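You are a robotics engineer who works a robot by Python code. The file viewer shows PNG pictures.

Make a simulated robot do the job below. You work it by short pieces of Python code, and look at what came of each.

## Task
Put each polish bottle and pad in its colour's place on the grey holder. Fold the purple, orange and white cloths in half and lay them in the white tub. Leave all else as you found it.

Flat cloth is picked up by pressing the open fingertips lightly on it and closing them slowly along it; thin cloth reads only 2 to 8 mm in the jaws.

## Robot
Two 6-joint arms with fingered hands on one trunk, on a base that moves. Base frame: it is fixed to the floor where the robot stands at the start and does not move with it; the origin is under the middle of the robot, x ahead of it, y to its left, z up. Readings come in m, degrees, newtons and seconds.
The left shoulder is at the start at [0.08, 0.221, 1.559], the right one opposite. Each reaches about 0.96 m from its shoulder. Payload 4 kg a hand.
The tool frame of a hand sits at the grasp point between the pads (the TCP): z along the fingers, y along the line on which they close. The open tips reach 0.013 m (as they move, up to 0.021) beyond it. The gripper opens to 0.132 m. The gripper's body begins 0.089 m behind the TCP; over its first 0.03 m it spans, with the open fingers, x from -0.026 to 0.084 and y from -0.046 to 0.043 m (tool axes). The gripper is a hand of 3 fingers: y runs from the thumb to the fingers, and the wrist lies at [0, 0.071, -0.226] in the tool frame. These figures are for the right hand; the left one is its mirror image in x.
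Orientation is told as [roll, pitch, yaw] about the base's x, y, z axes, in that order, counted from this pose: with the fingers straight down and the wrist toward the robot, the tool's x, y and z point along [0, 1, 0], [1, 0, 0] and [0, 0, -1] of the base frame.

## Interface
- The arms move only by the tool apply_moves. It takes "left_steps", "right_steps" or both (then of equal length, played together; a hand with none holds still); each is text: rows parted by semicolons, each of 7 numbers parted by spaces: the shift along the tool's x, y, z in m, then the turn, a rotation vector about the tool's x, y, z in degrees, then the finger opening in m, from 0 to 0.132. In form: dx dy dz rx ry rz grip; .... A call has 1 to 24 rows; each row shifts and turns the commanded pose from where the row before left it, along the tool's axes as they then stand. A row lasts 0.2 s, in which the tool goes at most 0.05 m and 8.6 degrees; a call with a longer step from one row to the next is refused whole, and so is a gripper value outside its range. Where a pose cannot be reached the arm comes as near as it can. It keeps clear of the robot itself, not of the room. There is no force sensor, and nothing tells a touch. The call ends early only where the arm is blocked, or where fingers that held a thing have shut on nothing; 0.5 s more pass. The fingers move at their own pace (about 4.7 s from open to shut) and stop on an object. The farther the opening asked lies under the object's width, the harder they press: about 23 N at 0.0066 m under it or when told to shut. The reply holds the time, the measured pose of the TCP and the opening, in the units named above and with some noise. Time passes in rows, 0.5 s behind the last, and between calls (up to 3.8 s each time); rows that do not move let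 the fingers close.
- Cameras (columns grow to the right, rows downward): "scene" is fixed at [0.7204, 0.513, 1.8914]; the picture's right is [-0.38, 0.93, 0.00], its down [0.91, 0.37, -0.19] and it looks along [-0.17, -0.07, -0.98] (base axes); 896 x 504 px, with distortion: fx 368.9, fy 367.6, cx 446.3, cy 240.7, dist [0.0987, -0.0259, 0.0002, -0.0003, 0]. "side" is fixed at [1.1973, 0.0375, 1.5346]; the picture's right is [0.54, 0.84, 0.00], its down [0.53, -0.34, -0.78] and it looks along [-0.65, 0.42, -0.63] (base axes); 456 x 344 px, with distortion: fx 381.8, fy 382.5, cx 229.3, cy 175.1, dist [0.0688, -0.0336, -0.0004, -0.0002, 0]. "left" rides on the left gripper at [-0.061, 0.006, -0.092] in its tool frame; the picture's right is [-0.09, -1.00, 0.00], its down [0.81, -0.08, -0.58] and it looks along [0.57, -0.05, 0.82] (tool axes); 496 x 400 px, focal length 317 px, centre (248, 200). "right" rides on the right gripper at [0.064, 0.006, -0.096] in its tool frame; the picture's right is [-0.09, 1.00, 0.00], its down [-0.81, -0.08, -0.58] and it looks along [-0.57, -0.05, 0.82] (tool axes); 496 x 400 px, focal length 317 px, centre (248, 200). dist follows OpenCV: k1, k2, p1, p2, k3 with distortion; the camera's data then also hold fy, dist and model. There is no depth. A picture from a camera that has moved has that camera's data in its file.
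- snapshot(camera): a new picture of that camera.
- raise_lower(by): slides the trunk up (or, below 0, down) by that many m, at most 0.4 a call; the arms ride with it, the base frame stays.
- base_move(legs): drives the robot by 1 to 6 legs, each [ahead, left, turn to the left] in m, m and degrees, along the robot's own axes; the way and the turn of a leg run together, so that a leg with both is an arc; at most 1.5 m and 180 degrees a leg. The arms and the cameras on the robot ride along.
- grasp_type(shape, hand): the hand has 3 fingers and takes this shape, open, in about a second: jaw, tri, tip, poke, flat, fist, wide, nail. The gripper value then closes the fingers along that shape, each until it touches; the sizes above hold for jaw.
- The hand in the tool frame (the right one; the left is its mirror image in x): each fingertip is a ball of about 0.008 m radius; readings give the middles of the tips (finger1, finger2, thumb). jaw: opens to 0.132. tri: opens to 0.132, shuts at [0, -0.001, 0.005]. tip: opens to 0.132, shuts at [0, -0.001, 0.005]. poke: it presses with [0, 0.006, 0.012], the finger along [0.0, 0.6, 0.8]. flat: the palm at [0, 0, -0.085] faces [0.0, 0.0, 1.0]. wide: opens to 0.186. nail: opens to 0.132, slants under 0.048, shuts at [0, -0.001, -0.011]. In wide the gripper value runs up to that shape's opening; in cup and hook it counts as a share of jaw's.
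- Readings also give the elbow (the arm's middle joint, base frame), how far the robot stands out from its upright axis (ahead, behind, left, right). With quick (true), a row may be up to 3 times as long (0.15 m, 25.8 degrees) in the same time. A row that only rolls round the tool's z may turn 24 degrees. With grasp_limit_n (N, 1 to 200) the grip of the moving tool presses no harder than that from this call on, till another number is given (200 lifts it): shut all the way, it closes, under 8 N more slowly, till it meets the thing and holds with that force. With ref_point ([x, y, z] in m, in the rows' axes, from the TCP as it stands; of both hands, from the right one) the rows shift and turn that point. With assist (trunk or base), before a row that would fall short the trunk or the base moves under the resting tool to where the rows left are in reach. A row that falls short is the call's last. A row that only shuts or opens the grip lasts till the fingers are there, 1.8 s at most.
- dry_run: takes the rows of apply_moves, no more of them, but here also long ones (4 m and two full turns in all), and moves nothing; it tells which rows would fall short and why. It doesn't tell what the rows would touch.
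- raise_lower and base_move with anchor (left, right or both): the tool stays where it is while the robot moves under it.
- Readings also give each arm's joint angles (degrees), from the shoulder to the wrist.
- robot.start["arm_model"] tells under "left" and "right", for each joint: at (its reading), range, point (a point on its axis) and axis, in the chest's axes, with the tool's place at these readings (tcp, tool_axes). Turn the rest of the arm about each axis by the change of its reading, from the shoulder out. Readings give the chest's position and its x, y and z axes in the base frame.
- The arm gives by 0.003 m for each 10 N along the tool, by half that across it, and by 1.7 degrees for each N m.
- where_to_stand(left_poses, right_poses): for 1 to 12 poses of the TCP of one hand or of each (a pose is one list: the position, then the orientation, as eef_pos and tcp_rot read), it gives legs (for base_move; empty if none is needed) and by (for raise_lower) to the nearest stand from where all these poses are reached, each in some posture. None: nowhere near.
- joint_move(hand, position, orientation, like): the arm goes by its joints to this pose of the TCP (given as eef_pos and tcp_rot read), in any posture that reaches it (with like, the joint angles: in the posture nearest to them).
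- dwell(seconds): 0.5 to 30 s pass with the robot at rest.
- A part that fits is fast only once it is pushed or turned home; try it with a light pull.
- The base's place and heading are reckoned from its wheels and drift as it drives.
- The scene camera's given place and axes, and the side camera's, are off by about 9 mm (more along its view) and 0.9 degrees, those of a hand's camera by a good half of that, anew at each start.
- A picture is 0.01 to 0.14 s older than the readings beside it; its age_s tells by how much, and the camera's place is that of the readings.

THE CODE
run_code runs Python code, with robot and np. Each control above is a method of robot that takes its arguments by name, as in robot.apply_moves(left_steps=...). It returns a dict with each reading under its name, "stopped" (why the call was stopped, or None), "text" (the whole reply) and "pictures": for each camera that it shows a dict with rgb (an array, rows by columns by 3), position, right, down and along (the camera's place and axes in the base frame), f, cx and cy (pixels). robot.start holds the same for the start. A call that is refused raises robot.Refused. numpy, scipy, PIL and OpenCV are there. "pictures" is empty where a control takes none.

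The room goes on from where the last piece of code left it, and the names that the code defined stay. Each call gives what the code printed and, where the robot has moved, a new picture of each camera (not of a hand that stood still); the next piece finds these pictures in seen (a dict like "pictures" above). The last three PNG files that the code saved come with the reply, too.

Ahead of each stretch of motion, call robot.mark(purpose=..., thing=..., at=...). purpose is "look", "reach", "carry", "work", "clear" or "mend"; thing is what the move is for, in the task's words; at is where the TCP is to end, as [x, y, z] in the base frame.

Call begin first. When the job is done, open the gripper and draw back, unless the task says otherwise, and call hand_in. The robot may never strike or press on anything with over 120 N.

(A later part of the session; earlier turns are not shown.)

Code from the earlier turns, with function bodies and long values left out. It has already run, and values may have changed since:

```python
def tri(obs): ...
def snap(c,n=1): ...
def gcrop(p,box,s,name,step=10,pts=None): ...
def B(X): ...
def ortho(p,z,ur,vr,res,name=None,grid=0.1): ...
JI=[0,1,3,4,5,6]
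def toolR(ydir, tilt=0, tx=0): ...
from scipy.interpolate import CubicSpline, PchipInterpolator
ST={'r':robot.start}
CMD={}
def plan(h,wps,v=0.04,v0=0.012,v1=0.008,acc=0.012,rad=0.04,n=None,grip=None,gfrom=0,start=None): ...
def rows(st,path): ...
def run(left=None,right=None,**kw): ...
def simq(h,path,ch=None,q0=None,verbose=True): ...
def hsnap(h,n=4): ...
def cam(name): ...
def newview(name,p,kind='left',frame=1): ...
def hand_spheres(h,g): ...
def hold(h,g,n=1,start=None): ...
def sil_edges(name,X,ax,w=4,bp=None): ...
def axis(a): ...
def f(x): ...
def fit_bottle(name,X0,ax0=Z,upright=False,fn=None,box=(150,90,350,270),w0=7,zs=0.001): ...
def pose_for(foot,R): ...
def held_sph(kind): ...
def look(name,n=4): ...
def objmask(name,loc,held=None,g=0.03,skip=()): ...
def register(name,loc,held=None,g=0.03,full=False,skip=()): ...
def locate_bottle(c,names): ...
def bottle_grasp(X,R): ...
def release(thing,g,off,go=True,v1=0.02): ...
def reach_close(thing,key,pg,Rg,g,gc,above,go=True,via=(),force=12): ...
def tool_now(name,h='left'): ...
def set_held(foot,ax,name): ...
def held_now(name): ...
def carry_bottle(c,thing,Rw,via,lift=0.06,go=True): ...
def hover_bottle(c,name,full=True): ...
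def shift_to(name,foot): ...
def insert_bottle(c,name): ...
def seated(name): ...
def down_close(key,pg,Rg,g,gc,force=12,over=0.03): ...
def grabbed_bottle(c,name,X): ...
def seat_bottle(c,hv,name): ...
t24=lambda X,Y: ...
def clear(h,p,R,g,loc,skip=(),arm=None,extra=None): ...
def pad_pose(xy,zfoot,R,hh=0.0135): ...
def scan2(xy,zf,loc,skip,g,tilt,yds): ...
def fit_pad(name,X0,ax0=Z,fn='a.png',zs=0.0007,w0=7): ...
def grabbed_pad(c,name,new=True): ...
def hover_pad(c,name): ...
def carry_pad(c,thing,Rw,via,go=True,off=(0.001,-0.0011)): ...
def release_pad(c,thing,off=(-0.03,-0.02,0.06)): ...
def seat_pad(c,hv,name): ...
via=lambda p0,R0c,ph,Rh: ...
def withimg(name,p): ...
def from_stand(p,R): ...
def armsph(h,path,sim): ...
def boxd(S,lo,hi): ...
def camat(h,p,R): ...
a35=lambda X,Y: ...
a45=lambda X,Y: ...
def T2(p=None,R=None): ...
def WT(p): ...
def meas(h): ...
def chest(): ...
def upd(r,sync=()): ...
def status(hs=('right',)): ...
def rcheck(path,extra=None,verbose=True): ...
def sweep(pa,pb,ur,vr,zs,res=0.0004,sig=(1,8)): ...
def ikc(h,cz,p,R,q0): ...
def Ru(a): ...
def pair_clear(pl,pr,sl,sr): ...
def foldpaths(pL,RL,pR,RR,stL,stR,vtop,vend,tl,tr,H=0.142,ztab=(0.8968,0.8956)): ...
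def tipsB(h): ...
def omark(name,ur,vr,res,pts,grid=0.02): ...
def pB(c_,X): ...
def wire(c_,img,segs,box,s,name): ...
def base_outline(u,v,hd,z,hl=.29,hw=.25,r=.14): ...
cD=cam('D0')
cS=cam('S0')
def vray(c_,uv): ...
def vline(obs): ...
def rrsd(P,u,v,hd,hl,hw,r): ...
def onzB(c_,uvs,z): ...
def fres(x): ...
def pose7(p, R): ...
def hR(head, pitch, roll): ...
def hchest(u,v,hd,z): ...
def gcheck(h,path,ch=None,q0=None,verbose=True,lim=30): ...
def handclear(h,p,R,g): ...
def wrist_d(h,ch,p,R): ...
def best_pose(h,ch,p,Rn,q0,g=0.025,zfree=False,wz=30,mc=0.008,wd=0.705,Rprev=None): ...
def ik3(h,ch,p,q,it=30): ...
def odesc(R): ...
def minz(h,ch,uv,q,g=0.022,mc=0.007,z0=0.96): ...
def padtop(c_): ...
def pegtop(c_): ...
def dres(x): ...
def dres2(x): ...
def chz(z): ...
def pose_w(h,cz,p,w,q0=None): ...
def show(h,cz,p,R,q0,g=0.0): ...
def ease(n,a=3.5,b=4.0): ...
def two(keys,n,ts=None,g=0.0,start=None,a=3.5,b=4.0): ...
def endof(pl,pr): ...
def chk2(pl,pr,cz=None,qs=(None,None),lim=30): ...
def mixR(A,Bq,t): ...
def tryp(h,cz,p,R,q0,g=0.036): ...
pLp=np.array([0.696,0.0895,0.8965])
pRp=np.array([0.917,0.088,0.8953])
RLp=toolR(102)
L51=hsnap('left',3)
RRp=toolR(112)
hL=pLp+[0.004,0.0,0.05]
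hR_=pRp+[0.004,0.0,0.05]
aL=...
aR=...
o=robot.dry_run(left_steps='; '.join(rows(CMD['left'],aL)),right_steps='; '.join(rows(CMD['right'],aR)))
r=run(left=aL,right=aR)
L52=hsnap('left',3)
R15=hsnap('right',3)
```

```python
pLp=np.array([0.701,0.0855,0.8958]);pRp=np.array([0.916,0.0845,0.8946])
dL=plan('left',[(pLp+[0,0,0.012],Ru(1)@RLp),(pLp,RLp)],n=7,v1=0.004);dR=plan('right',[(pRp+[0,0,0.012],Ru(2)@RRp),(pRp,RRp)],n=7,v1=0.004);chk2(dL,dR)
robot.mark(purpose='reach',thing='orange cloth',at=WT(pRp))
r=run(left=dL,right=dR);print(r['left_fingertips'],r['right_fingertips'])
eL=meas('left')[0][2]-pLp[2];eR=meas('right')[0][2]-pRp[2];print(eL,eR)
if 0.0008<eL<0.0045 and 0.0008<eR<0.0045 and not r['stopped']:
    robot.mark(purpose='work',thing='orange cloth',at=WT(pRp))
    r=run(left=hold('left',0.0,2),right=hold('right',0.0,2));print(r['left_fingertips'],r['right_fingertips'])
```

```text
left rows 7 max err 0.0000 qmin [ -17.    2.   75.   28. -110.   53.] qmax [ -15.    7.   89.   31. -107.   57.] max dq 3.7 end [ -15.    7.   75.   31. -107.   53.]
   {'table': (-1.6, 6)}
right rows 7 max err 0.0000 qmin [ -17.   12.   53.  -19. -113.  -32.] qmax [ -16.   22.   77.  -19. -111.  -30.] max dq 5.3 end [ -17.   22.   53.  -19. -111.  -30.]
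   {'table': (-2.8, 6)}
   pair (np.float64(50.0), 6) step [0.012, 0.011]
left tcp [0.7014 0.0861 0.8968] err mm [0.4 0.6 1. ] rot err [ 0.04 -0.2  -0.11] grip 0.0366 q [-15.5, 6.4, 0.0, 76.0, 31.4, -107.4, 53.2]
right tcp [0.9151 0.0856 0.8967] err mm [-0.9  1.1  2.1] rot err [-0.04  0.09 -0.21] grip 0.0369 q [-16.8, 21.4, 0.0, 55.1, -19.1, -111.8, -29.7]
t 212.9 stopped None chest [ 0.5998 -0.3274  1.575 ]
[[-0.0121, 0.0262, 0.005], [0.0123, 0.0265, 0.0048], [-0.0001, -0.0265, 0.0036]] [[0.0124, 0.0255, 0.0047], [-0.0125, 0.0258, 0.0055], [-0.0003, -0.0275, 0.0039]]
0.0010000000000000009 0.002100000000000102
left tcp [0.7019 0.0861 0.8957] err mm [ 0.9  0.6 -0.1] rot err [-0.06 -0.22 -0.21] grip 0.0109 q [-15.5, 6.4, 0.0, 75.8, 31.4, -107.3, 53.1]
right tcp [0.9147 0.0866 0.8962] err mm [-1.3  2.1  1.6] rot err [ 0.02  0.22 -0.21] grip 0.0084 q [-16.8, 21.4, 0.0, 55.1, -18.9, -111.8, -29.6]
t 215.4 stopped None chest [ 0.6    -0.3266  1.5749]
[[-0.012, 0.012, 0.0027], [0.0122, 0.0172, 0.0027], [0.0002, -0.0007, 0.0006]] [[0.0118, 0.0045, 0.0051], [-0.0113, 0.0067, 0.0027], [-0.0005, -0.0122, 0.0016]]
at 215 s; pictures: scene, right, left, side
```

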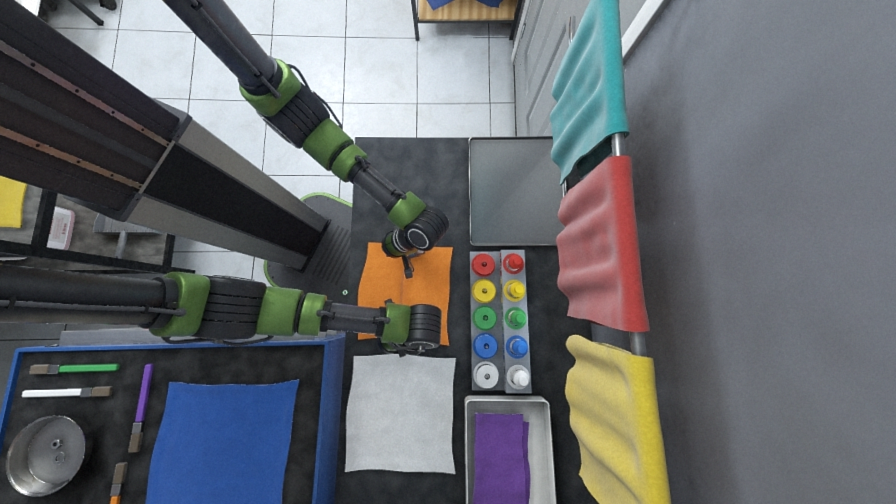

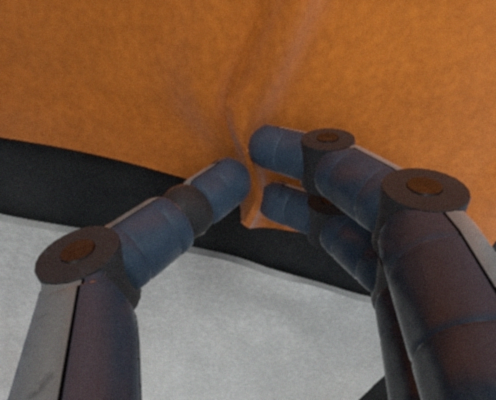

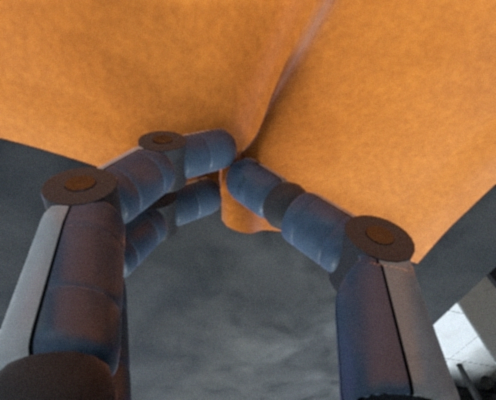

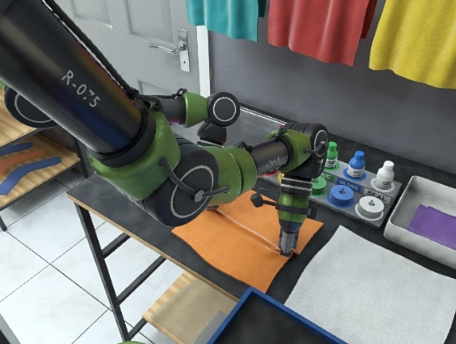

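```python
def tubplan(GAP,UL,CZ,zf=0.0,vT=(0.395,0.399),vE=0.297,zE=(0.955,0.948)):
    UR=UL+GAP-0.001;K={}
    pAl=np.array([UL-0.006,0.285,1.18]);pAr=pAl+[GAP,0,0]
    a=pose_w('left',CZ,pAl,(12,-92,45));b=pose_w('right',CZ,pAr,(-3,-99,-30));K['A']=(pAl,a[0],pAr,b[0]);print('A',a[1][JI].round(),odesc(a[0]),b[1][JI].round(),odesc(b[0]),a[2],b[2])
    pTl=np.array([UL,vT[0],1.035+zf]);pTr=np.array([UR,vT[1],1.035+zf])
    a=pose_w('left',CZ,pTl,(4,-55,48));b=pose_w('right',CZ,pTr,(-6,-59,-38));K['T']=(pTl,a[0],pTr,b[0]);print('T',a[1][JI].round(),odesc(a[0]),b[1][JI].round(),odesc(b[0]),a[2],b[2])
    pEl=np.array([UL,vE,zE[0]]);pEr=np.array([UR,vE,zE[1]])
    a=pose_w('left',CZ,pEl,(24,-68,63));b=pose_w('right',CZ,pEr,(-33,-79,-53));K['E']=(pEl,a[0],pEr,b[0]);print('E',a[1][JI].round(),odesc(a[0]),b[1][JI].round(),odesc(b[0]),a[2],b[2])
    def mk(A,Bq,v,z,tl,tr): return (np.array([UL,v[0],z[0]]),mixR(A[1],Bq[1],tl),np.array([UR,v[1],z[1]]),mixR(A[3],Bq[3],tr))
    K['down']=[mk(K['A'],K['T'],(0.345,0.347),(1.105,1.105),.6,.6),K['T']]
    K['lay']=[mk(K['T'],K['E'],(vT[0]-0.014,vT[1]-0.015),(1.007+zf,1.005+zf),.2,.2),mk(K['T'],K['E'],(vE+0.042,vE+0.043),(zE[0]+0.016,zE[1]+0.017),.65,.65),K['E']]
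    return K
GAP=float(np.linalg.norm(CMD['left'][0]-CMD['right'][0]))+0.001;CZ=1.29;print(GAP)
K=tubplan(GAP,1.110,CZ,0.006)
m0=(CMD['left'][0]+CMD['right'][0])/2;hv=np.array([GAP/2,0,0])
m1=m0+[0.005,0.006,0.07];m2=m0+[0.04,0.03,0.155]
up=two([(m1-hv,Ru(12)@RLp,m1+hv,Ru(17)@RRp),(m2-hv,mixR(Ru(26)@RLp,K['A'][1],.1),m2+hv,mixR(Ru(32)@RRp,K['A'][3],.1))],11,a=4,b=2.5)
qs=chk2(*up)
c1=two([K['A']],15,start=endof(*up));qs=chk2(*c1,None,qs)
for z in(1.45,CZ): qs=chk2(c1[0][-1:],c1[1][-1:],z,qs)
c2=two(K['down'],11,b=3,start=endof(*c1));qs=chk2(*c2,CZ,qs)
c3=two(K['lay'],13,a=1.5,start=endof(*c2));qs=chk2(*c3,CZ,qs)
```

```text
0.21600567434372525
A [-34.  58.  72.  12. -92.  45.] tilt 68 zhead 51 xhead 156 xel -33 [ 17.  56.  77.  -3. -99. -30.] tilt 71 zhead 67 xhead 164 xel -18 1.139952269389019e-06 1.4631504294372108e-06
T [-31.  60.  40.   4. -55.  48.] tilt 74 zhead 64 xhead 165 xel -35 [ 13.  64.  34.  -6. -59. -38.] tilt 72 zhead 76 xhead 176 xel -28 5.103433781526098e-07 2.153510819518518e-06
E [-32.  55.  46.  24. -68.  63.] tilt 48 zhead 57 xhead -167 xel -39 [ 11.  56.  45. -33. -79. -53.] tilt 43 zhead 61 xhead -155 xel -36 6.025216613927234e-07 1.7334756581556925e-06
left rows 11 max err 0.0000 qmin [ -27.   -1.   76.   15. -110.   53.] qmax [ -15.    6.  110.   31. -107.   63.] max dq 5.4 end [ -27.   -0.  110.   15. -108.   63.]
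   {'table': (1.9, 0)}
right rows 11 max err 0.0000 qmin [ -17.    3.   56.  -19. -113.  -33.] qmax [ -10.   21.  105.  -15. -106.  -30.] max dq 8.3 end [ -10.    3.  105.  -15. -106.  -33.]
   {'table': (0.8, 0)}
   pair (np.float64(50.3), 0) step [0.021, 0.021]
left rows 15 max err 0.0000 qmin [ -34.    0.   53.   12. -107.   37.] qmax [-27.  42. 110.  15. -58.  62.] max dq 6.9 end [-34.  42.  53.  14. -58.  37.]
   {}
right rows 15 max err 0.0000 qmin [  -9.    3.   60.  -15. -106.  -35.] qmax [ 17.  38. 105.  -3. -64. -28.] max dq 5.8 end [ 17.  38.  60.  -3. -64. -28.]
   {}
   pair (np.float64(58.4), 0) step [0.036, 0.036]
left rows 1 max err 0.0000 qmin [-34.  46.  67.  12. -76.  41.] qmax [-34.  46.  67.  12. -76.  41.] max dq 0 end [-34.  46.  67.  12. -76.  41.]
   {}
right rows 1 max err 0.0000 qmin [ 17.  43.  73.  -3. -82. -29.] qmax [ 17.  43.  73.  -3. -82. -29.] max dq 0 end [ 17.  43.  73.  -3. -82. -29.]
   {}
   pair (np.float64(74.3), 0) step 
left rows 1 max err 0.0000 qmin [-34.  58.  72.  12. -92.  45.] qmax [-34.  58.  72.  12. -92.  45.] max dq 0 end [-34.  58.  72.  12. -92.  45.]
   {}
right rows 1 max err 0.0000 qmin [ 17.  56.  77.  -3. -99. -30.] qmax [ 17.  56.  77.  -3. -99. -30.] max dq 0 end [ 17.  56.  77.  -3. -99. -30.]
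   {}
   pair (np.float64(74.4), 0) step 
left rows 11 max err 0.0000 qmin [-34.  57.  40.   4. -91.  45.] qmax [-31.  60.  71.  12. -55.  48.] max dq 5.0 end [-31.  60.  40.   4. -55.  48.]
   {}
right rows 11 max err 0.0000 qmin [ 13.  55.  34.  -6. -98. -38.] qmax [ 17.  64.  77.  -3. -59. -30.] max dq 6.7 end [ 13.  64.  34.  -6. -59. -38.]
   {}
   pair (np.float64(70.5), 10) step [0.022, 0.022]
left rows 13 max err 0.0000 qmin [-32.  55.  39.   5. -68.  48.] qmax [-31.  60.  46.  24. -55.  63.] max dq 2.0 end [-32.  55.  46.  24. -68.  63.]
   {'tubL': (19.5, 12), 'tubN': (11.6, 12)}
right rows 13 max err 0.0000 qmin [ 11.  56.  34. -33. -79. -53.] qmax [ 13.  64.  45.  -7. -59. -38.] max dq 2.6 end [ 11.  56.  45. -33. -79. -53.]
   {'wall': (27.8, 9), 'tubR': (22.1, 12), 'tubN': (8.5, 12)}
   pair (np.float64(34.2), 12) step [0.013, 0.014]
at 215 s; pictures: none, as the robot has not moved
```

```python
robot.mark(purpose='work',thing='orange cloth',at=WT(up[1][-1][0]))
r=run(left=up[0],right=up[1]);print(r['left_fingertips'],r['right_fingertips'])
```

```text
left tcp [0.7412 0.1155 1.0496] err mm [ 0.7  0.5 -0.6] rot err [-0.13 -0.12 -0.31] grip 0.0099 q [-27.2, -0.8, 0.0, 110.6, 15.6, -107.9, 62.6]
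right tcp [0.9557 0.1153 1.0507] err mm [-0.8  0.3  0.5] rot err [-0.18  0.18 -0.25] grip 0.0084 q [-9.9, 2.4, 0.0, 105.9, -15.1, -107.1, -32.7]
t 218.2 stopped None chest [ 0.6005 -0.3273  1.5749]
[[-0.0116, 0.013, 0.003], [0.012, 0.0163, 0.0033], [0.0003, 0.0003, -0.0005]] [[0.012, 0.0053, 0.0052], [-0.0113, 0.0067, 0.0027], [-0.0004, -0.012, 0.001]]
at 218 s; pictures: scene, right, left, side
```

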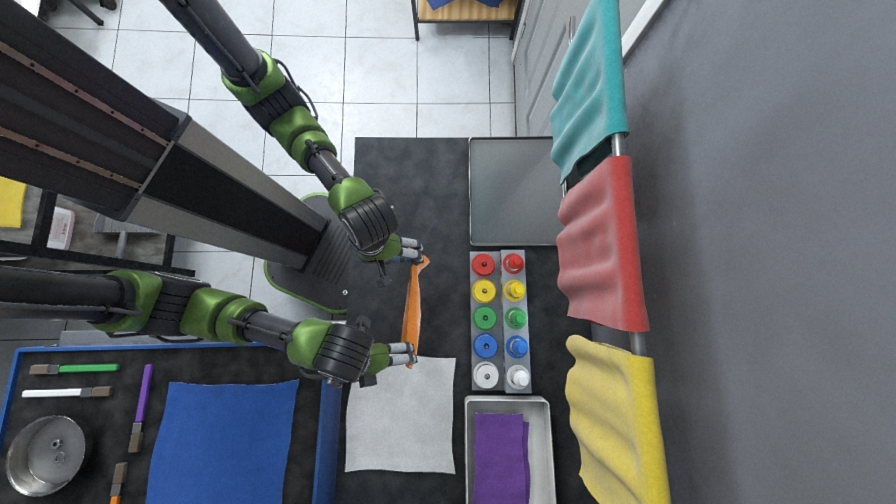

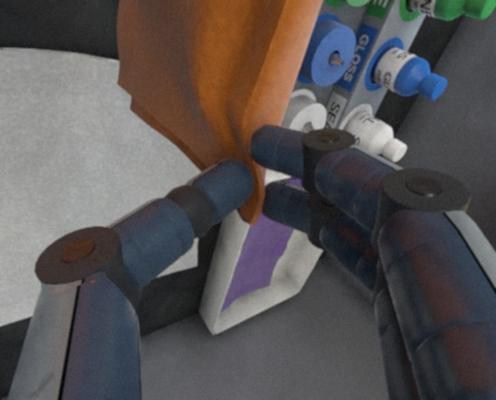

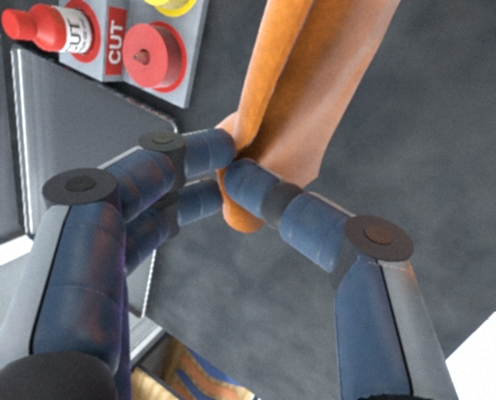

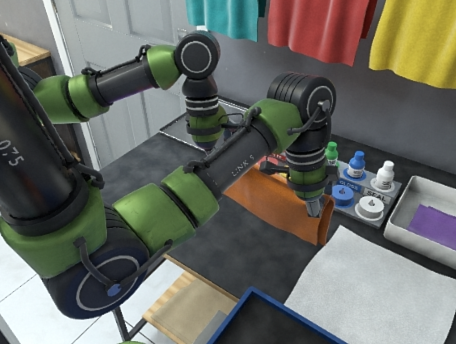

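```python
robot.mark(purpose='carry',thing='orange cloth',at=WT(K['A'][2]))
r=run(left=c1[0],right=c1[1])
assert not r['stopped']
dz=CZ-0.002-chest()[0][2];print(dz)
r=robot.raise_lower(by=round(float(dz),4),anchor='both');ST['r']=r;status(('left','right'))
```

```text
left tcp [1.1039 0.2846 1.1796] err mm [-0.1 -0.4 -0.4] rot err [-0.07 -0.12 -0.39] grip 0.0022 q [-34.1, 40.9, 0.0, 56.0, 14.2, -59.3, 37.1]
right tcp [1.3198 0.2841 1.1806] err mm [-0.2 -0.9  0.6] rot err [ 0.07 -0.07 -0.23] grip 0.0071 q [16.9, 36.9, 0.0, 63.3, -3.4, -65.7, -28.0]
t 223.8 stopped None chest [ 0.6032 -0.3259  1.5749]
-0.28689999999999993
left tcp [1.1041 0.2846 1.1803] err mm [ 0.1 -0.4  0.3] rot err [-0.07 -0.12 -0.29] grip 0.0 q [-34.2, 40.9, 0.0, 56.2, 14.1, -59.4, 37.1]
right tcp [1.3196 0.284  1.1815] err mm [-0.4 -1.   1.5] rot err [ 0.07 -0.07 -0.23] grip 0.0071 q [16.9, 36.8, 0.0, 63.6, -3.3, -65.9, -28.0]
t 224.9 stopped the held thing left the tool; the commanded pose is now the measured one chest [ 0.6034 -0.3258  1.5747]
at 225 s; pictures: scene, right, left, side
```

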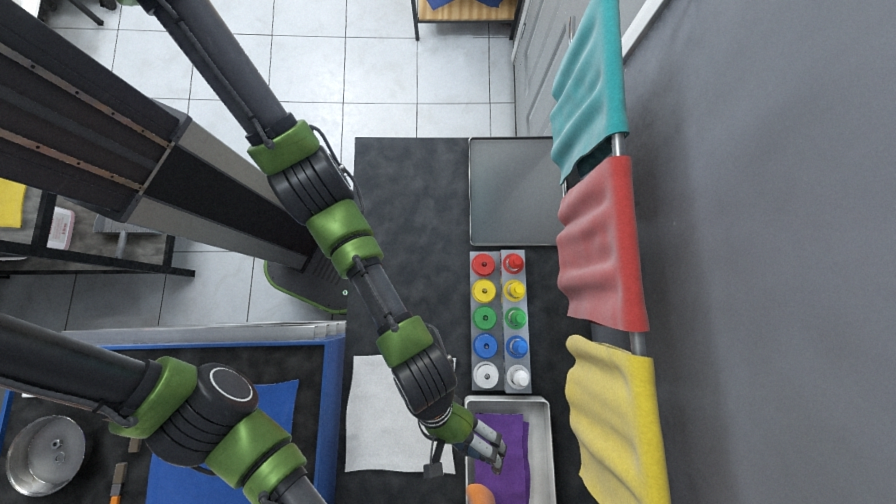

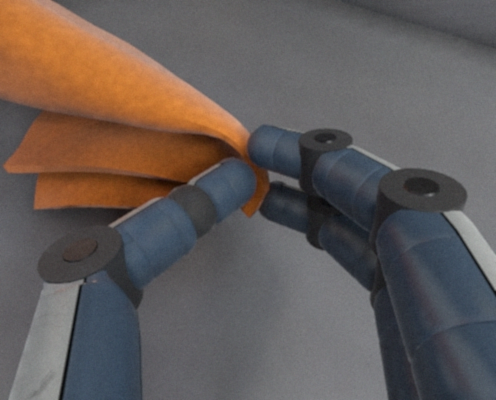

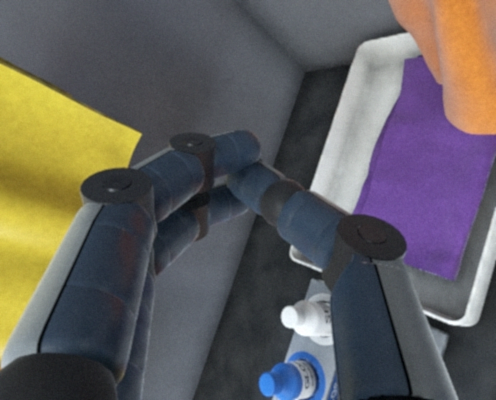

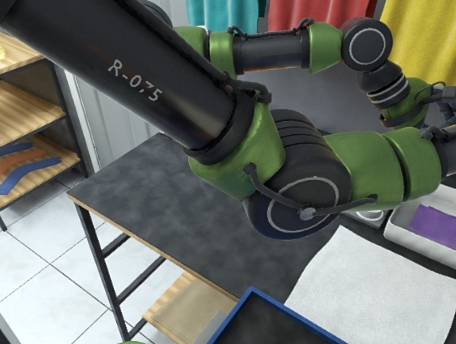

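```python
upd(ST['r'],('left','right'));print(ST['r']['text'])
L53=hsnap('left',4);newview('L53',L53,'left',2);R16=hsnap('right',4);newview('R16',R16,'right',2);S10=snap('scene',4)
gcrop(L53,(300,0,496,340),3,'a.png',20);gcrop(R16,(0,0,330,280),3,'b.png',20);gcrop(S10,(420,390,570,504),6,'c.png',10)
```

```text
clock: 224.9
left_eef_pos: [0.8941, 0.6892, 1.1803]
left_tcp_rot: [-55.5, -48.0, 136.4]
left_grip_width: 0.0
left_shape: jaw
left_fingertips: [[-0.0124, 0.0025, 0.0051], [0.0124, 0.0049, 0.0037], [-0.0001, -0.0016, 0.0035]]
left_joint angles: [-34.2, 40.9, 0.0, 56.2, 14.1, -59.4, 37.1]
left_elbow: [0.605, 0.232, 1.316]
right_eef_pos: [1.0924, 0.7736, 1.1815]
right_tcp_rot: [-43.7, -62.9, 137.0]
right_grip_width: 0.0071
right_shape: jaw
right_fingertips: [[0.0127, 0.0043, 0.0057], [-0.0118, 0.0054, 0.0033], [-0.0006, -0.0108, 0.0007]]
right_joint angles: [16.9, 36.8, 0.0, 63.6, -3.3, -65.9, -28.0]
right_elbow: [0.967, 0.249, 1.297]
trunk travel left (down, up): [-0.828, 0.012]
robot x, y, heading: [0.6727, -0.0718, 90.1]
stands out: [0.86, 0.29, 0.32, 0.46]
chest position: [0.6744, -0.0691, 1.5747]
chest axes: [[-0.0002, 1.0, -0.0036], [-1.0, -0.0002, 0.0015], [0.0015, 0.0036, 1.0]]
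stopped: the held thing left the tool; the commanded pose is now the measured one
at 229 s; pictures: a.png, b.png, c.png
```

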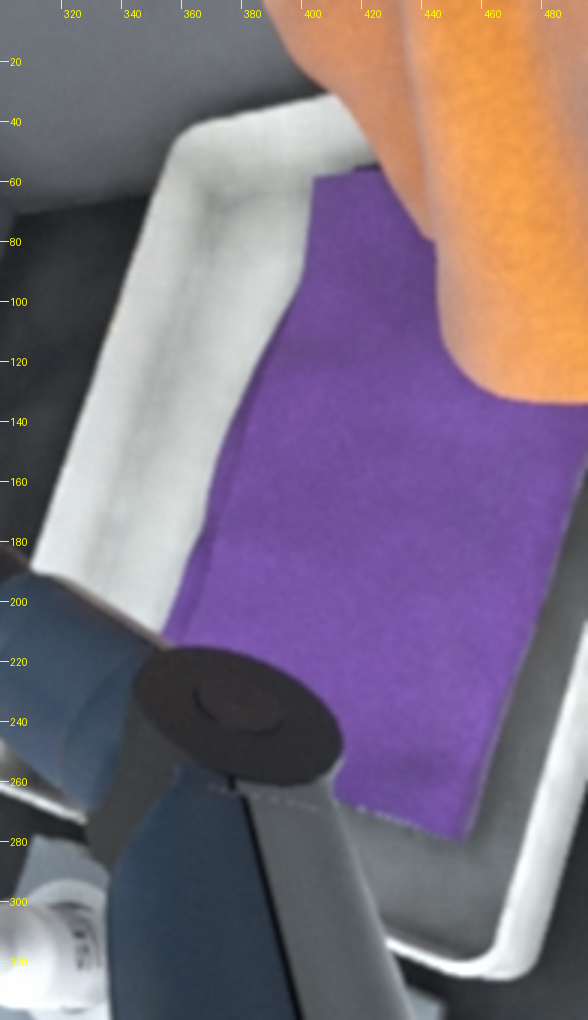

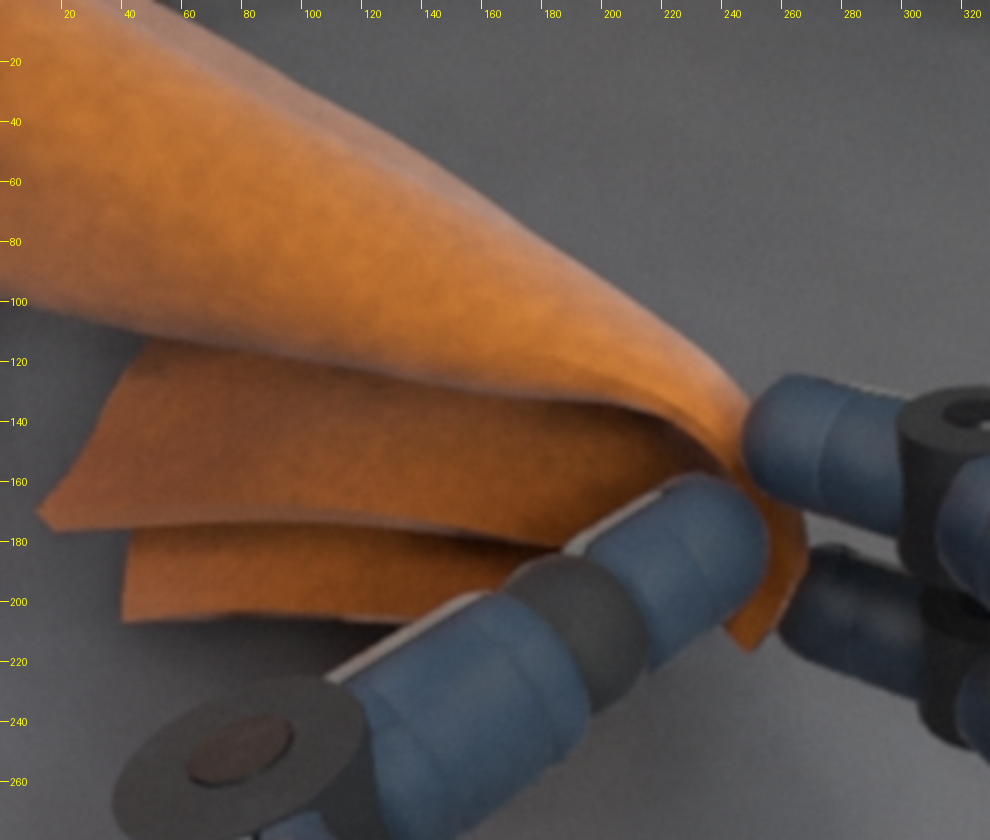

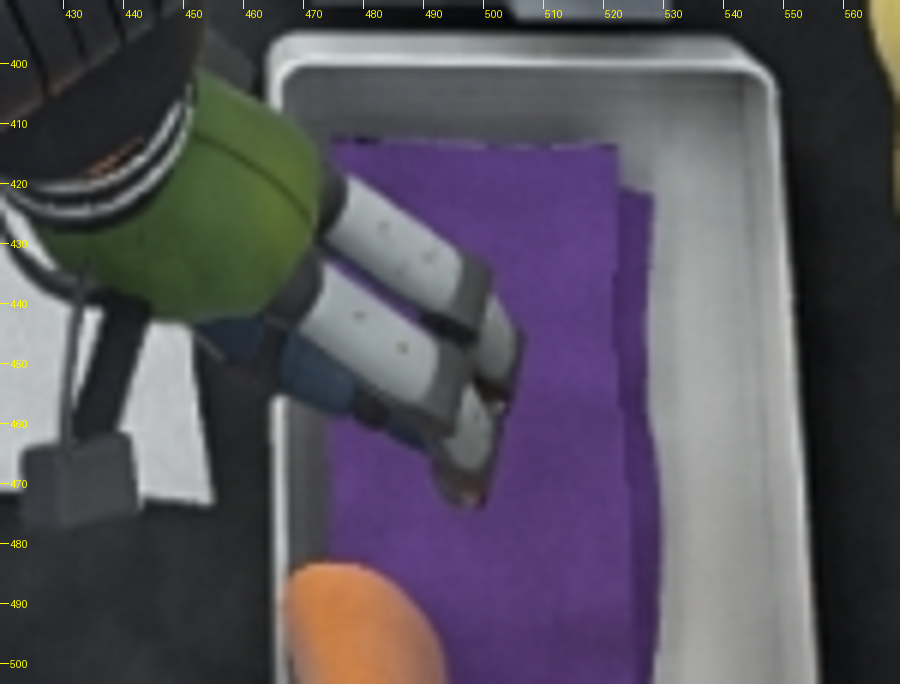

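```python
for a_,b_ in(((475,133),(476,483)),((455,122),(485,486))):
    X,e=tri([(cam('L53'),a_),(cS,b_)]);print(B(X),e)
def occl(h,path,cpos,X):
    sim=simq(h,path,verbose=False);S=armsph(h,path,sim)[-1];d=np.array(X)-cpos;L=np.linalg.norm(d);d/=L
    t=np.clip((S[:,:3]-cpos)@d,0,L);return (np.linalg.norm(S[:,:3]-cpos-t[:,None]*d,axis=1)-S[:,3]).min()
cpD=B(cD['position']);cpS=B(cS['position'])
def frameR(z,y):
    z=np.array(z,float);z/=np.linalg.norm(z);y=np.array(y,float);y-=z*(y@z);y/=np.linalg.norm(y);return np.array([np.cross(y,z),y,z]).T
for p in((0.93,0.13,1.25),(1.0,0.15,1.25),(1.08,0.18,1.24),(1.0,0.2,1.25),(1.1,0.22,1.22)):
  for tl in(50,):
    R=Ru(tl)@toolR(100);pa=plan('right',[(np.array(p),R)])
    sim=simq('right',pa,verbose=False)
    e_=np.array(p)+[-0.1,-0.02,-0.21];c_=np.array(p)+[0,0,-0.26]
    print(p,sim[0][-1][JI].round(),sim[1].max().round(4),'side clear',occl('right',pa,cpD,e_).round(3),occl('right',pa,cpD,c_).round(3),pB(cD,e_).round(),pB(cD,c_).round(),'scene',occl('right',pa,cpS,e_).round(3))
    for tilt in(60,80):
        zz=[np.sin(np.radians(tilt))*np.cos(np.radians(15)),np.sin(np.radians(tilt))*np.sin(np.radians(15)),-np.cos(np.radians(tilt))]
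        Rl_=frameR(zz,[-.26,.97,0]);pl_=plan('left',[(e_-0.1*Rl_[:,2],Rl_),(e_+[0.02,0,0.015],Rl_)]);sl=simq('left',pl_,verbose=False);print('     L',tilt,sl[0][-1][JI].round(),sl[1].max().round(4),sl[0][:,5].max().round())
```

```text
[1.2125 0.2649 0.9929] [0.0001 0.0001]
[1.2224 0.2837 0.9866] [0.0023 0.0023]
(0.93, 0.13, 1.25) [ -10.   10.  130.   -5. -115.  -24.] 0.0928 side clear 0.051 0.109 [[261. 175.]] [[307. 207.]] scene 0.06
     L 60 [-12.  -2.  93.  67. -84.  24.] 0.0 -61.0
     L 80 [-10.  -3.  82.  84. -81.  -4.] 0.0 -60.0
(1.0, 0.15, 1.25) [  -1.   15.  122.   -3. -115.  -31.] 0.0714 side clear 0.045 0.102 [[297. 183.]] [[344. 216.]] scene 0.077
     L 60 [-18.   7.  83.  67. -78.  25.] 0.0 -61.0
     L 80 [-16.   6.  71.  86. -75.  -5.] 0.0 -60.0
(1.08, 0.18, 1.24) [   7.   22.  109.   -1. -115.  -38.] 0.0269 side clear 0.039 0.092 [[340. 194.]] [[390. 228.]] scene 0.083
     L 60 [-23.  21.  62.  69. -72.  20.] 0.0 -60.0
     L 80 [-21.  22.  48.  90. -69. -13.] 0.0 -59.0
(1.0, 0.2, 1.25) [  -3.   21.  113.   -3. -115.  -29.] 0.0478 side clear 0.043 0.1 [[308. 170.]] [[354. 202.]] scene 0.063
     L 60 [-14.  13.  74.  68. -81.  21.] 0.0 -60.0
     L 80 [-12.  13.  62.  85. -78.  -7.] 0.0 -60.0
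(1.1, 0.22, 1.22) [   7.   26.   98.   -1. -112.  -37.] 0.0 side clear 0.042 0.093 [[356. 195.]] [[404. 227.]] scene 0.077
     L 60 [-21.  32.  41.  72. -69.   9.] 0.0 -60.0
     L 80 [-20.  43.   5.  96. -71. -35.] 0.0099 -59.0
at 229 s; pictures: none, as the robot has not moved
```

```python
RRh=CMD['right'][1].copy();pRh=np.array([1.03,0.16,1.225])
def aimR(head,tilt): 
    a=np.radians(head);t=np.radians(tilt);return frameR([np.sin(t)*np.cos(a),np.sin(t)*np.sin(a),-np.cos(t)],[-np.sin(a),np.cos(a),0])
RLh=aimR(11,75);apex=pRh+[-0.107,-0.019,-0.189];pLh=apex+[0.01,0.002,0.02]-0.11*RLh[:,2]
mR=plan('right',[(CMD['right'][0]+[-0.02,-0.005,0.05],RRh),(pRh,RRh)],v=0.025,v0=0.008,v1=0.004,acc=0.004,rad=0.04,n=22,grip=0.0)
mL=plan('left',[(np.array([0.92,0.19,1.16]),mixR(CMD['left'][1],RLh,.6)),(pLh,RLh)],v=0.035,v1=0.008,rad=0.1,n=19,grip=0.075);mL+=mL[-1:]*3
chk2(mL,mR)
dmin=[]
for (pl_,Rl_,g),(pr_,_,_) in zip(mL,mR):
    sp=hand_spheres('left',g);S=sp[:,:3]@Rl_.T+pl_;T=pr_+np.linspace(0,1,12)[:,None]*np.array([-0.107,-0.019,-0.189])
    dmin.append((np.linalg.norm(S[:,None]-T[None],axis=2)-sp[:,3:4]).min())
print(np.round(dmin,3))
o=robot.dry_run(left_steps='; '.join(rows(CMD['left'],mL)),right_steps='; '.join(rows(CMD['right'],mR)));print(o['text'][:100])
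assert o['text'].startswith('every row') and min(dmin)>0.04
robot.mark(purpose='mend',thing='orange cloth',at=WT(pLh))
r=run(left=mL,right=mR)
```

```text
left rows 22 max err 0.0000 qmin [-33.  -2.  57.  16. -91.   6.] qmax [ -5.  40.  96.  79. -60.  36.] max dq 5.9 end [ -5.  -2.  89.  79. -91.   6.]
   {}
right rows 22 max err 0.0000 qmin [ -7.   2.  63. -16. -93. -28.] qmax [ 17.  37. 123.  -4. -66. -10.] max dq 5.1 end [ -7.   2. 123. -16. -93. -10.]
   {}
   pair (np.float64(79.7), 0) step [0.023, 0.023]
[0.149 0.152 0.156 0.162 0.166 0.168 0.168 0.169 0.168 0.166 0.163 0.159 0.153 0.147 0.141 0.135 0.128 0.121 0.114 0.108 0.104 0.102]
every row is in reach
left fingertips at the last pose, as now bent (base frame): [[0.709, 0.44, 1.0
left tcp [0.8285 0.1232 1.084 ] err mm [-0.2  0.5 -0.5] rot err [ 0.16 -0.28 -0.01] grip 0.0756 q [-5.2, -2.3, 0.0, 89.3, 78.6, -90.9, 6.1]
right tcp [1.0302 0.1599 1.2239] err mm [ 0.2 -0.1 -1.1] rot err [-0.07 -0.08  0.01] grip 0.0071 q [-6.8, 1.1, 0.0, 123.2, -16.0, -93.2, -10.1]
t 234.8 stopped None chest [ 0.6002 -0.3274  1.5747]
at 235 s; pictures: scene, right, left, side
```

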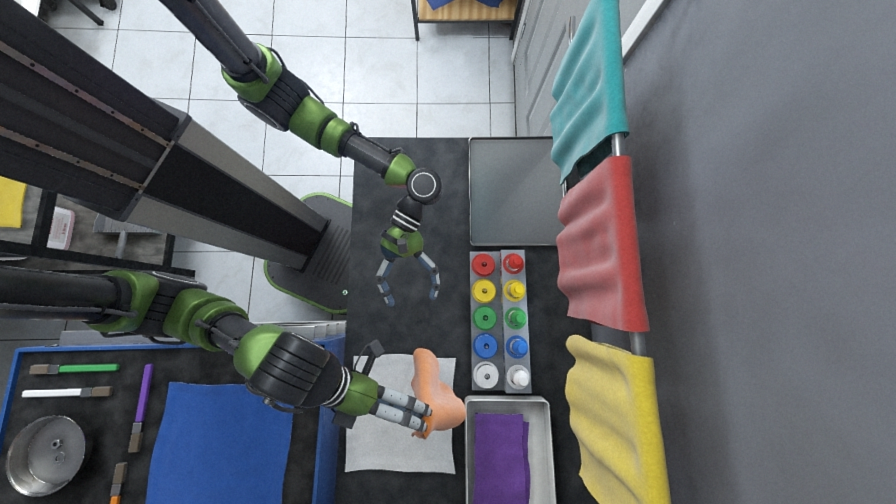

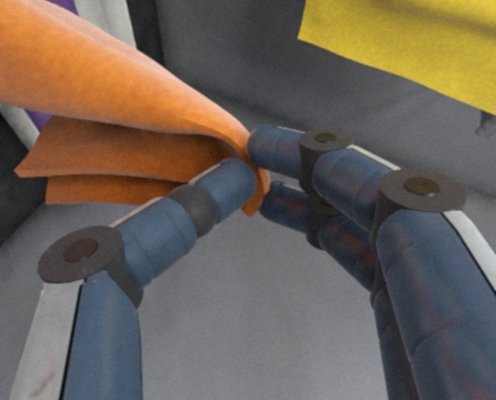

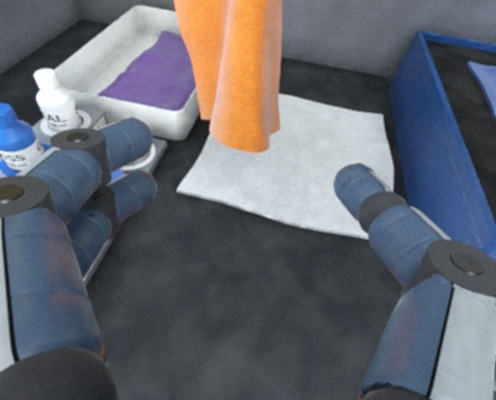

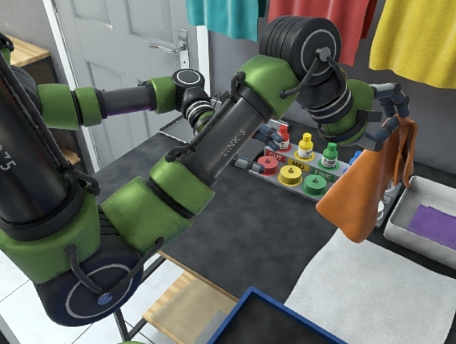

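```python
L54=hsnap('left',4);newview('L54',L54,'left',2);S11=snap('scene',6);D8=snap('side',6)
gcrop(L54,(160,0,310,170),6,'a.png',10);gcrop(D8,(300,100,435,255),7,'b.png',10);gcrop(S11,(395,335,480,450),9,'c.png',10)
```

```text
at 236 s; pictures: a.png, b.png, c.png
```

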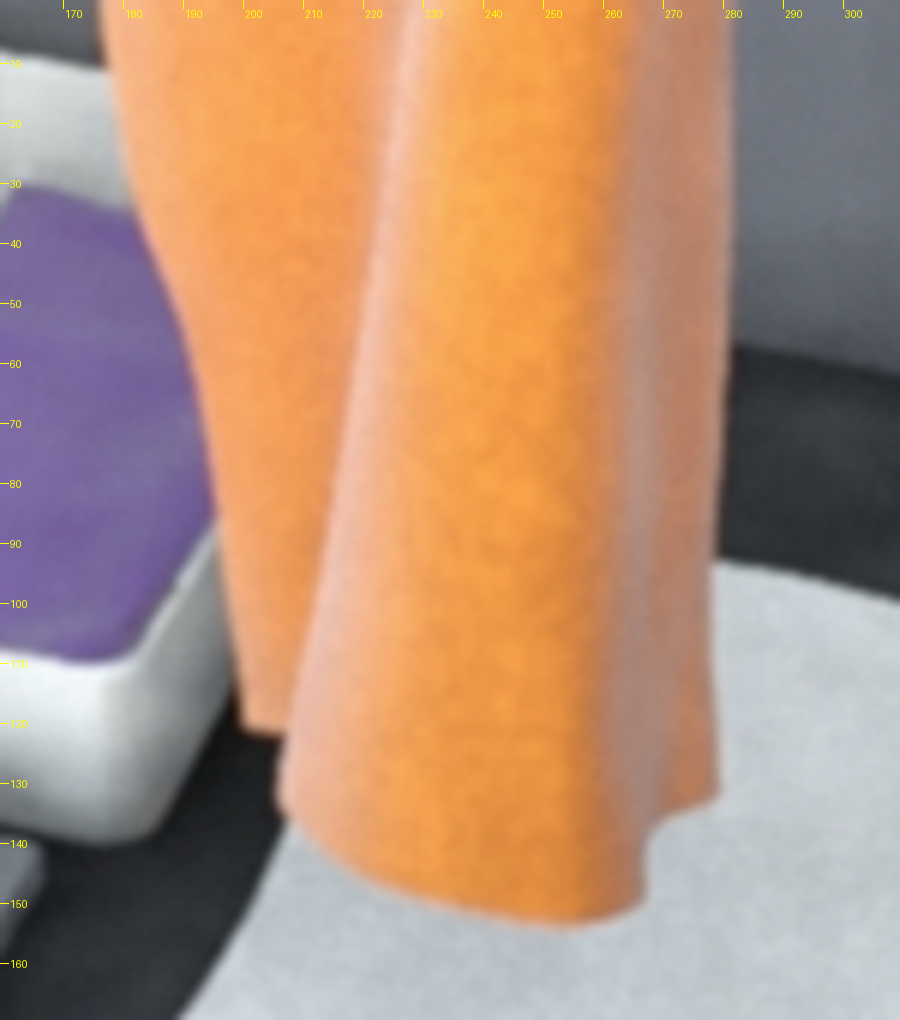

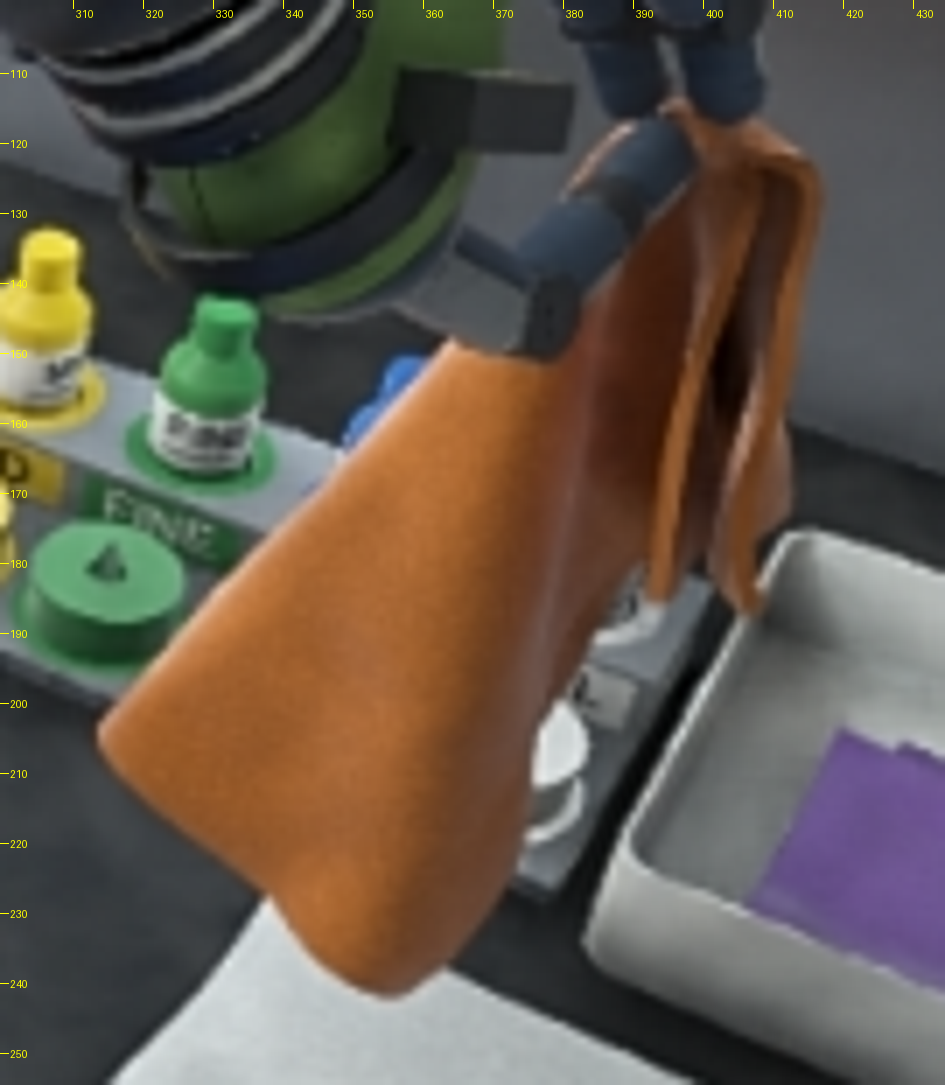

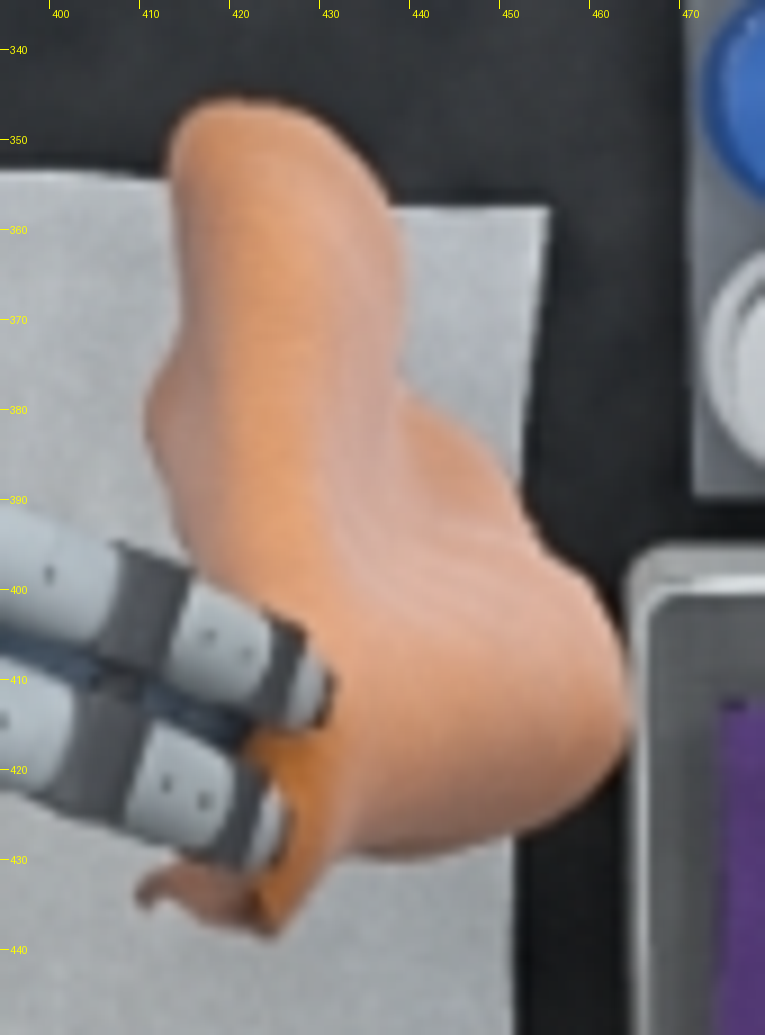

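```python
cl=cam('L54');pin=meas('right')[0]
X,e=tri([(cl,(279.5,131)),(cS,(411,380)),(cD,(355,242))]);print('near corner',B(X),e,np.linalg.norm(B(X)-pin))
X,e=tri([(cl,(279.5,131)),(cD,(355,242))]);print('near corner',B(X),e,np.linalg.norm(B(X)-pin),pB(cS,B(X)))
for s_ in((450,388),(447,383),(453,394)):
    X,e=tri([(cl,(200,121)),(cS,s_)]);print('far corner',B(X),e,np.linalg.norm(B(X)-pin))
def dens(P,n=200):
    P=np.array(P,float);t=np.r_[0,np.cumsum(np.linalg.norm(np.diff(P,axis=0),axis=1))];return CubicSpline(t,P)(np.linspace(0,t[-1],n))
eS=dens([(411,380),(412,375.5),(414.3,371),(414,362),(413.3,354),(415,348),(420,345.5),(426,346.3),(432,350),(437,356),(439.3,364),(439,373),(438.7,377)])
eL=[(279.5,131),(274,134),(269,137),(267,142),(267,149),(262,152.3),(254,154),(244,152.7),(232,150),(222,147),(213,141),(206,134)]
P3=[]
for uv in eL:
    o=[(tri([(cl,uv),(cS,s_)]),s_) for s_ in eS[::2]]
    er=np.array([x[0][1].sum() for x in o]);loc=[i for i in range(len(er)) if er[i]<=er[max(0,i-3):i+4].min() and er[i]<0.006]
    print(uv,[(B(o[i][0][0]).round(3).tolist(),round(float(np.linalg.norm(B(o[i][0][0])-pin)),3),pB(cD,B(o[i][0][0]))[0].round().tolist()) for i in loc])
```

```text
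near corner [1.0274 0.1198 0.9632] [0.0016 0.0104 0.0104] 0.2637659912749257
near corner [1.0355 0.121  0.9612] [0.0038 0.0038] 0.26563924822978574 [[411.9285 388.4429]]
far corner [1.0363 0.211  0.9479] [0.0011 0.0011] 0.28078745931782534
far corner [1.0231 0.205  0.9587] [0.0024 0.0024] 0.269151563681087
far corner [1.0522 0.2174 0.9352] [0.0002 0.0002] 0.29519088532372495
(279.5, 131) [([1.015, 0.119, 0.973], 0.255, [344.0, 235.0])]
(274, 134) [([1.003, 0.123, 0.977], 0.251, [339.0, 230.0]), ([0.964, 0.124, 1.006], 0.23, [323.0, 210.0])]
(269, 137) [([0.997, 0.126, 0.977], 0.251, [337.0, 227.0]), ([0.964, 0.125, 1.002], 0.234, [323.0, 211.0])]
(267, 142) [([0.992, 0.127, 0.974], 0.255, [335.0, 227.0]), ([0.967, 0.126, 0.995], 0.24, [324.0, 215.0])]
(267, 149) [([0.995, 0.126, 0.962], 0.266, [335.0, 232.0]), ([0.968, 0.125, 0.986], 0.249, [323.0, 218.0])]
(262, 152.3) [([0.984, 0.128, 0.967], 0.263, [330.0, 227.0]), ([0.947, 0.127, 0.999], 0.242, [315.0, 209.0])]
(254, 154) [([0.94, 0.133, 1.001], 0.242, [313.0, 205.0])]
(244, 152.7) [([0.937, 0.141, 1.003], 0.241, [314.0, 201.0])]
(232, 150) [([0.938, 0.151, 1.002], 0.24, [316.0, 199.0])]
(222, 147) [([0.942, 0.161, 0.999], 0.242, [320.0, 198.0]), ([1.014, 0.181, 0.934], 0.291, [352.0, 229.0])]
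(213, 141) [([0.95, 0.171, 0.996], 0.241, [326.0, 198.0]), ([0.996, 0.184, 0.957], 0.27, [346.0, 217.0])]
(206, 134) [([0.967, 0.182, 0.988], 0.245, [335.0, 201.0])]
at 236 s; pictures: none, as the robot has not moved
```

```python
RLg=aimR(-2,78);gen=np.array([0.383,0.037,0.924]);inn=np.array([0.924,0,-0.383])
pLg=np.array([0.938,0.151,1.002])+0.025*gen+0.018*inn-0.005*RLg[:,2];pLg[1]=0.1515;print(pLg)
gL=plan('left',[(pLg-0.045*RLg[:,2],RLg),(pLg,RLg)],v=0.025,v1=0.005,acc=0.008,rad=0.03,grip=0.075)
chk2(gL,hold('right',0.0,len(gL)))
robot.mark(purpose='mend',thing='orange cloth',at=WT(pLg))
r=run(left=gL)
```

```text
[0.9593 0.1515 1.0192]
left rows 9 max err 0.0000 qmin [-15.   0.  16.  78. -94. -29.] qmax [ -6.  38.  86.  80. -88.   5.] max dq 13.0 end [-15.  38.  16.  80. -88. -29.]
   {}
right rows 9 max err 0.0000 qmin [ -7.   2. 122. -16. -93. -10.] qmax [ -7.   2. 122. -16. -93. -10.] max dq 0.0 end [ -7.   2. 122. -16. -93. -10.]
   {}
   pair (np.float64(120.7), 8) step [0.024, 0.0]
left tcp [0.9597 0.1523 1.0184] err mm [ 0.4  0.8 -0.8] rot err [-0.2   0.11  0.19] grip 0.0756 q [-15.0, 32.8, 0.0, 25.2, 80.0, -88.7, -24.3]
t 238.8 stopped None chest [ 0.6011 -0.3265  1.5747]
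at 239 s; pictures: scene, left, side
```

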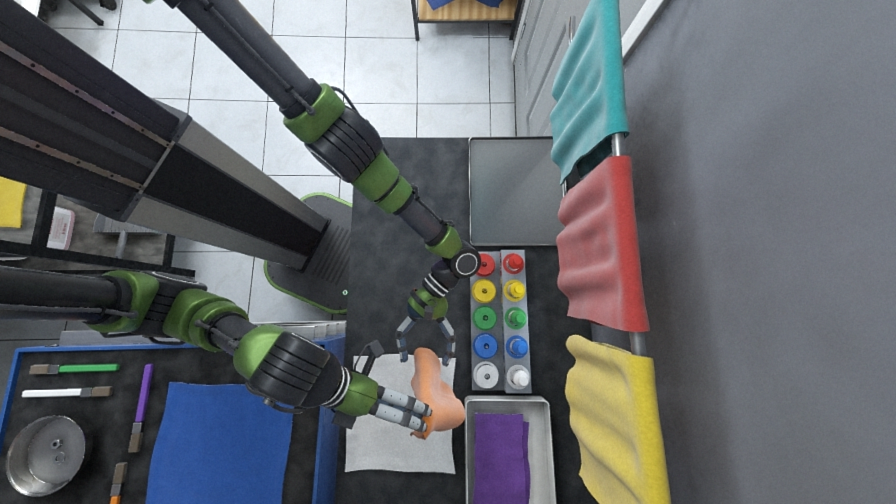

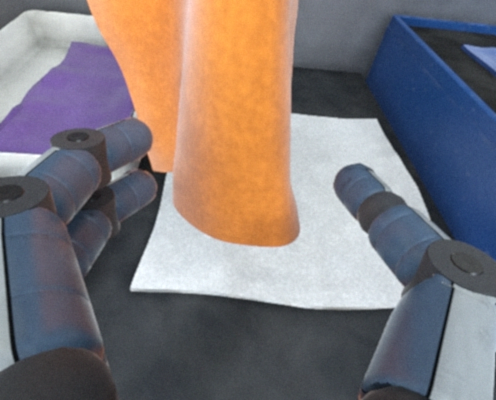

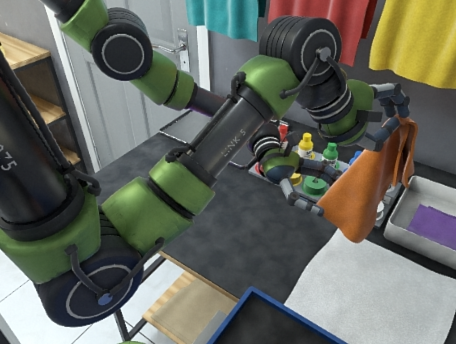

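```python
r=run(left=hold('left',0.0,3));print(r['left_fingertips'],r['right_grip_width'])
```

```text
left tcp [0.9596 0.1523 1.0186] err mm [ 0.3  0.8 -0.6] rot err [-0.2   0.11  0.29] grip 0.0 q [-15.0, 32.8, 0.0, 25.3, 80.0, -88.7, -24.3]
t 244.0 stopped None chest [ 0.6011 -0.3266  1.5747]
[[-0.0115, 0.0076, 0.006], [0.012, 0.0065, 0.0055], [-0.0001, -0.0086, 0.004]] 0.0068
at 244 s; pictures: scene, left, side
```

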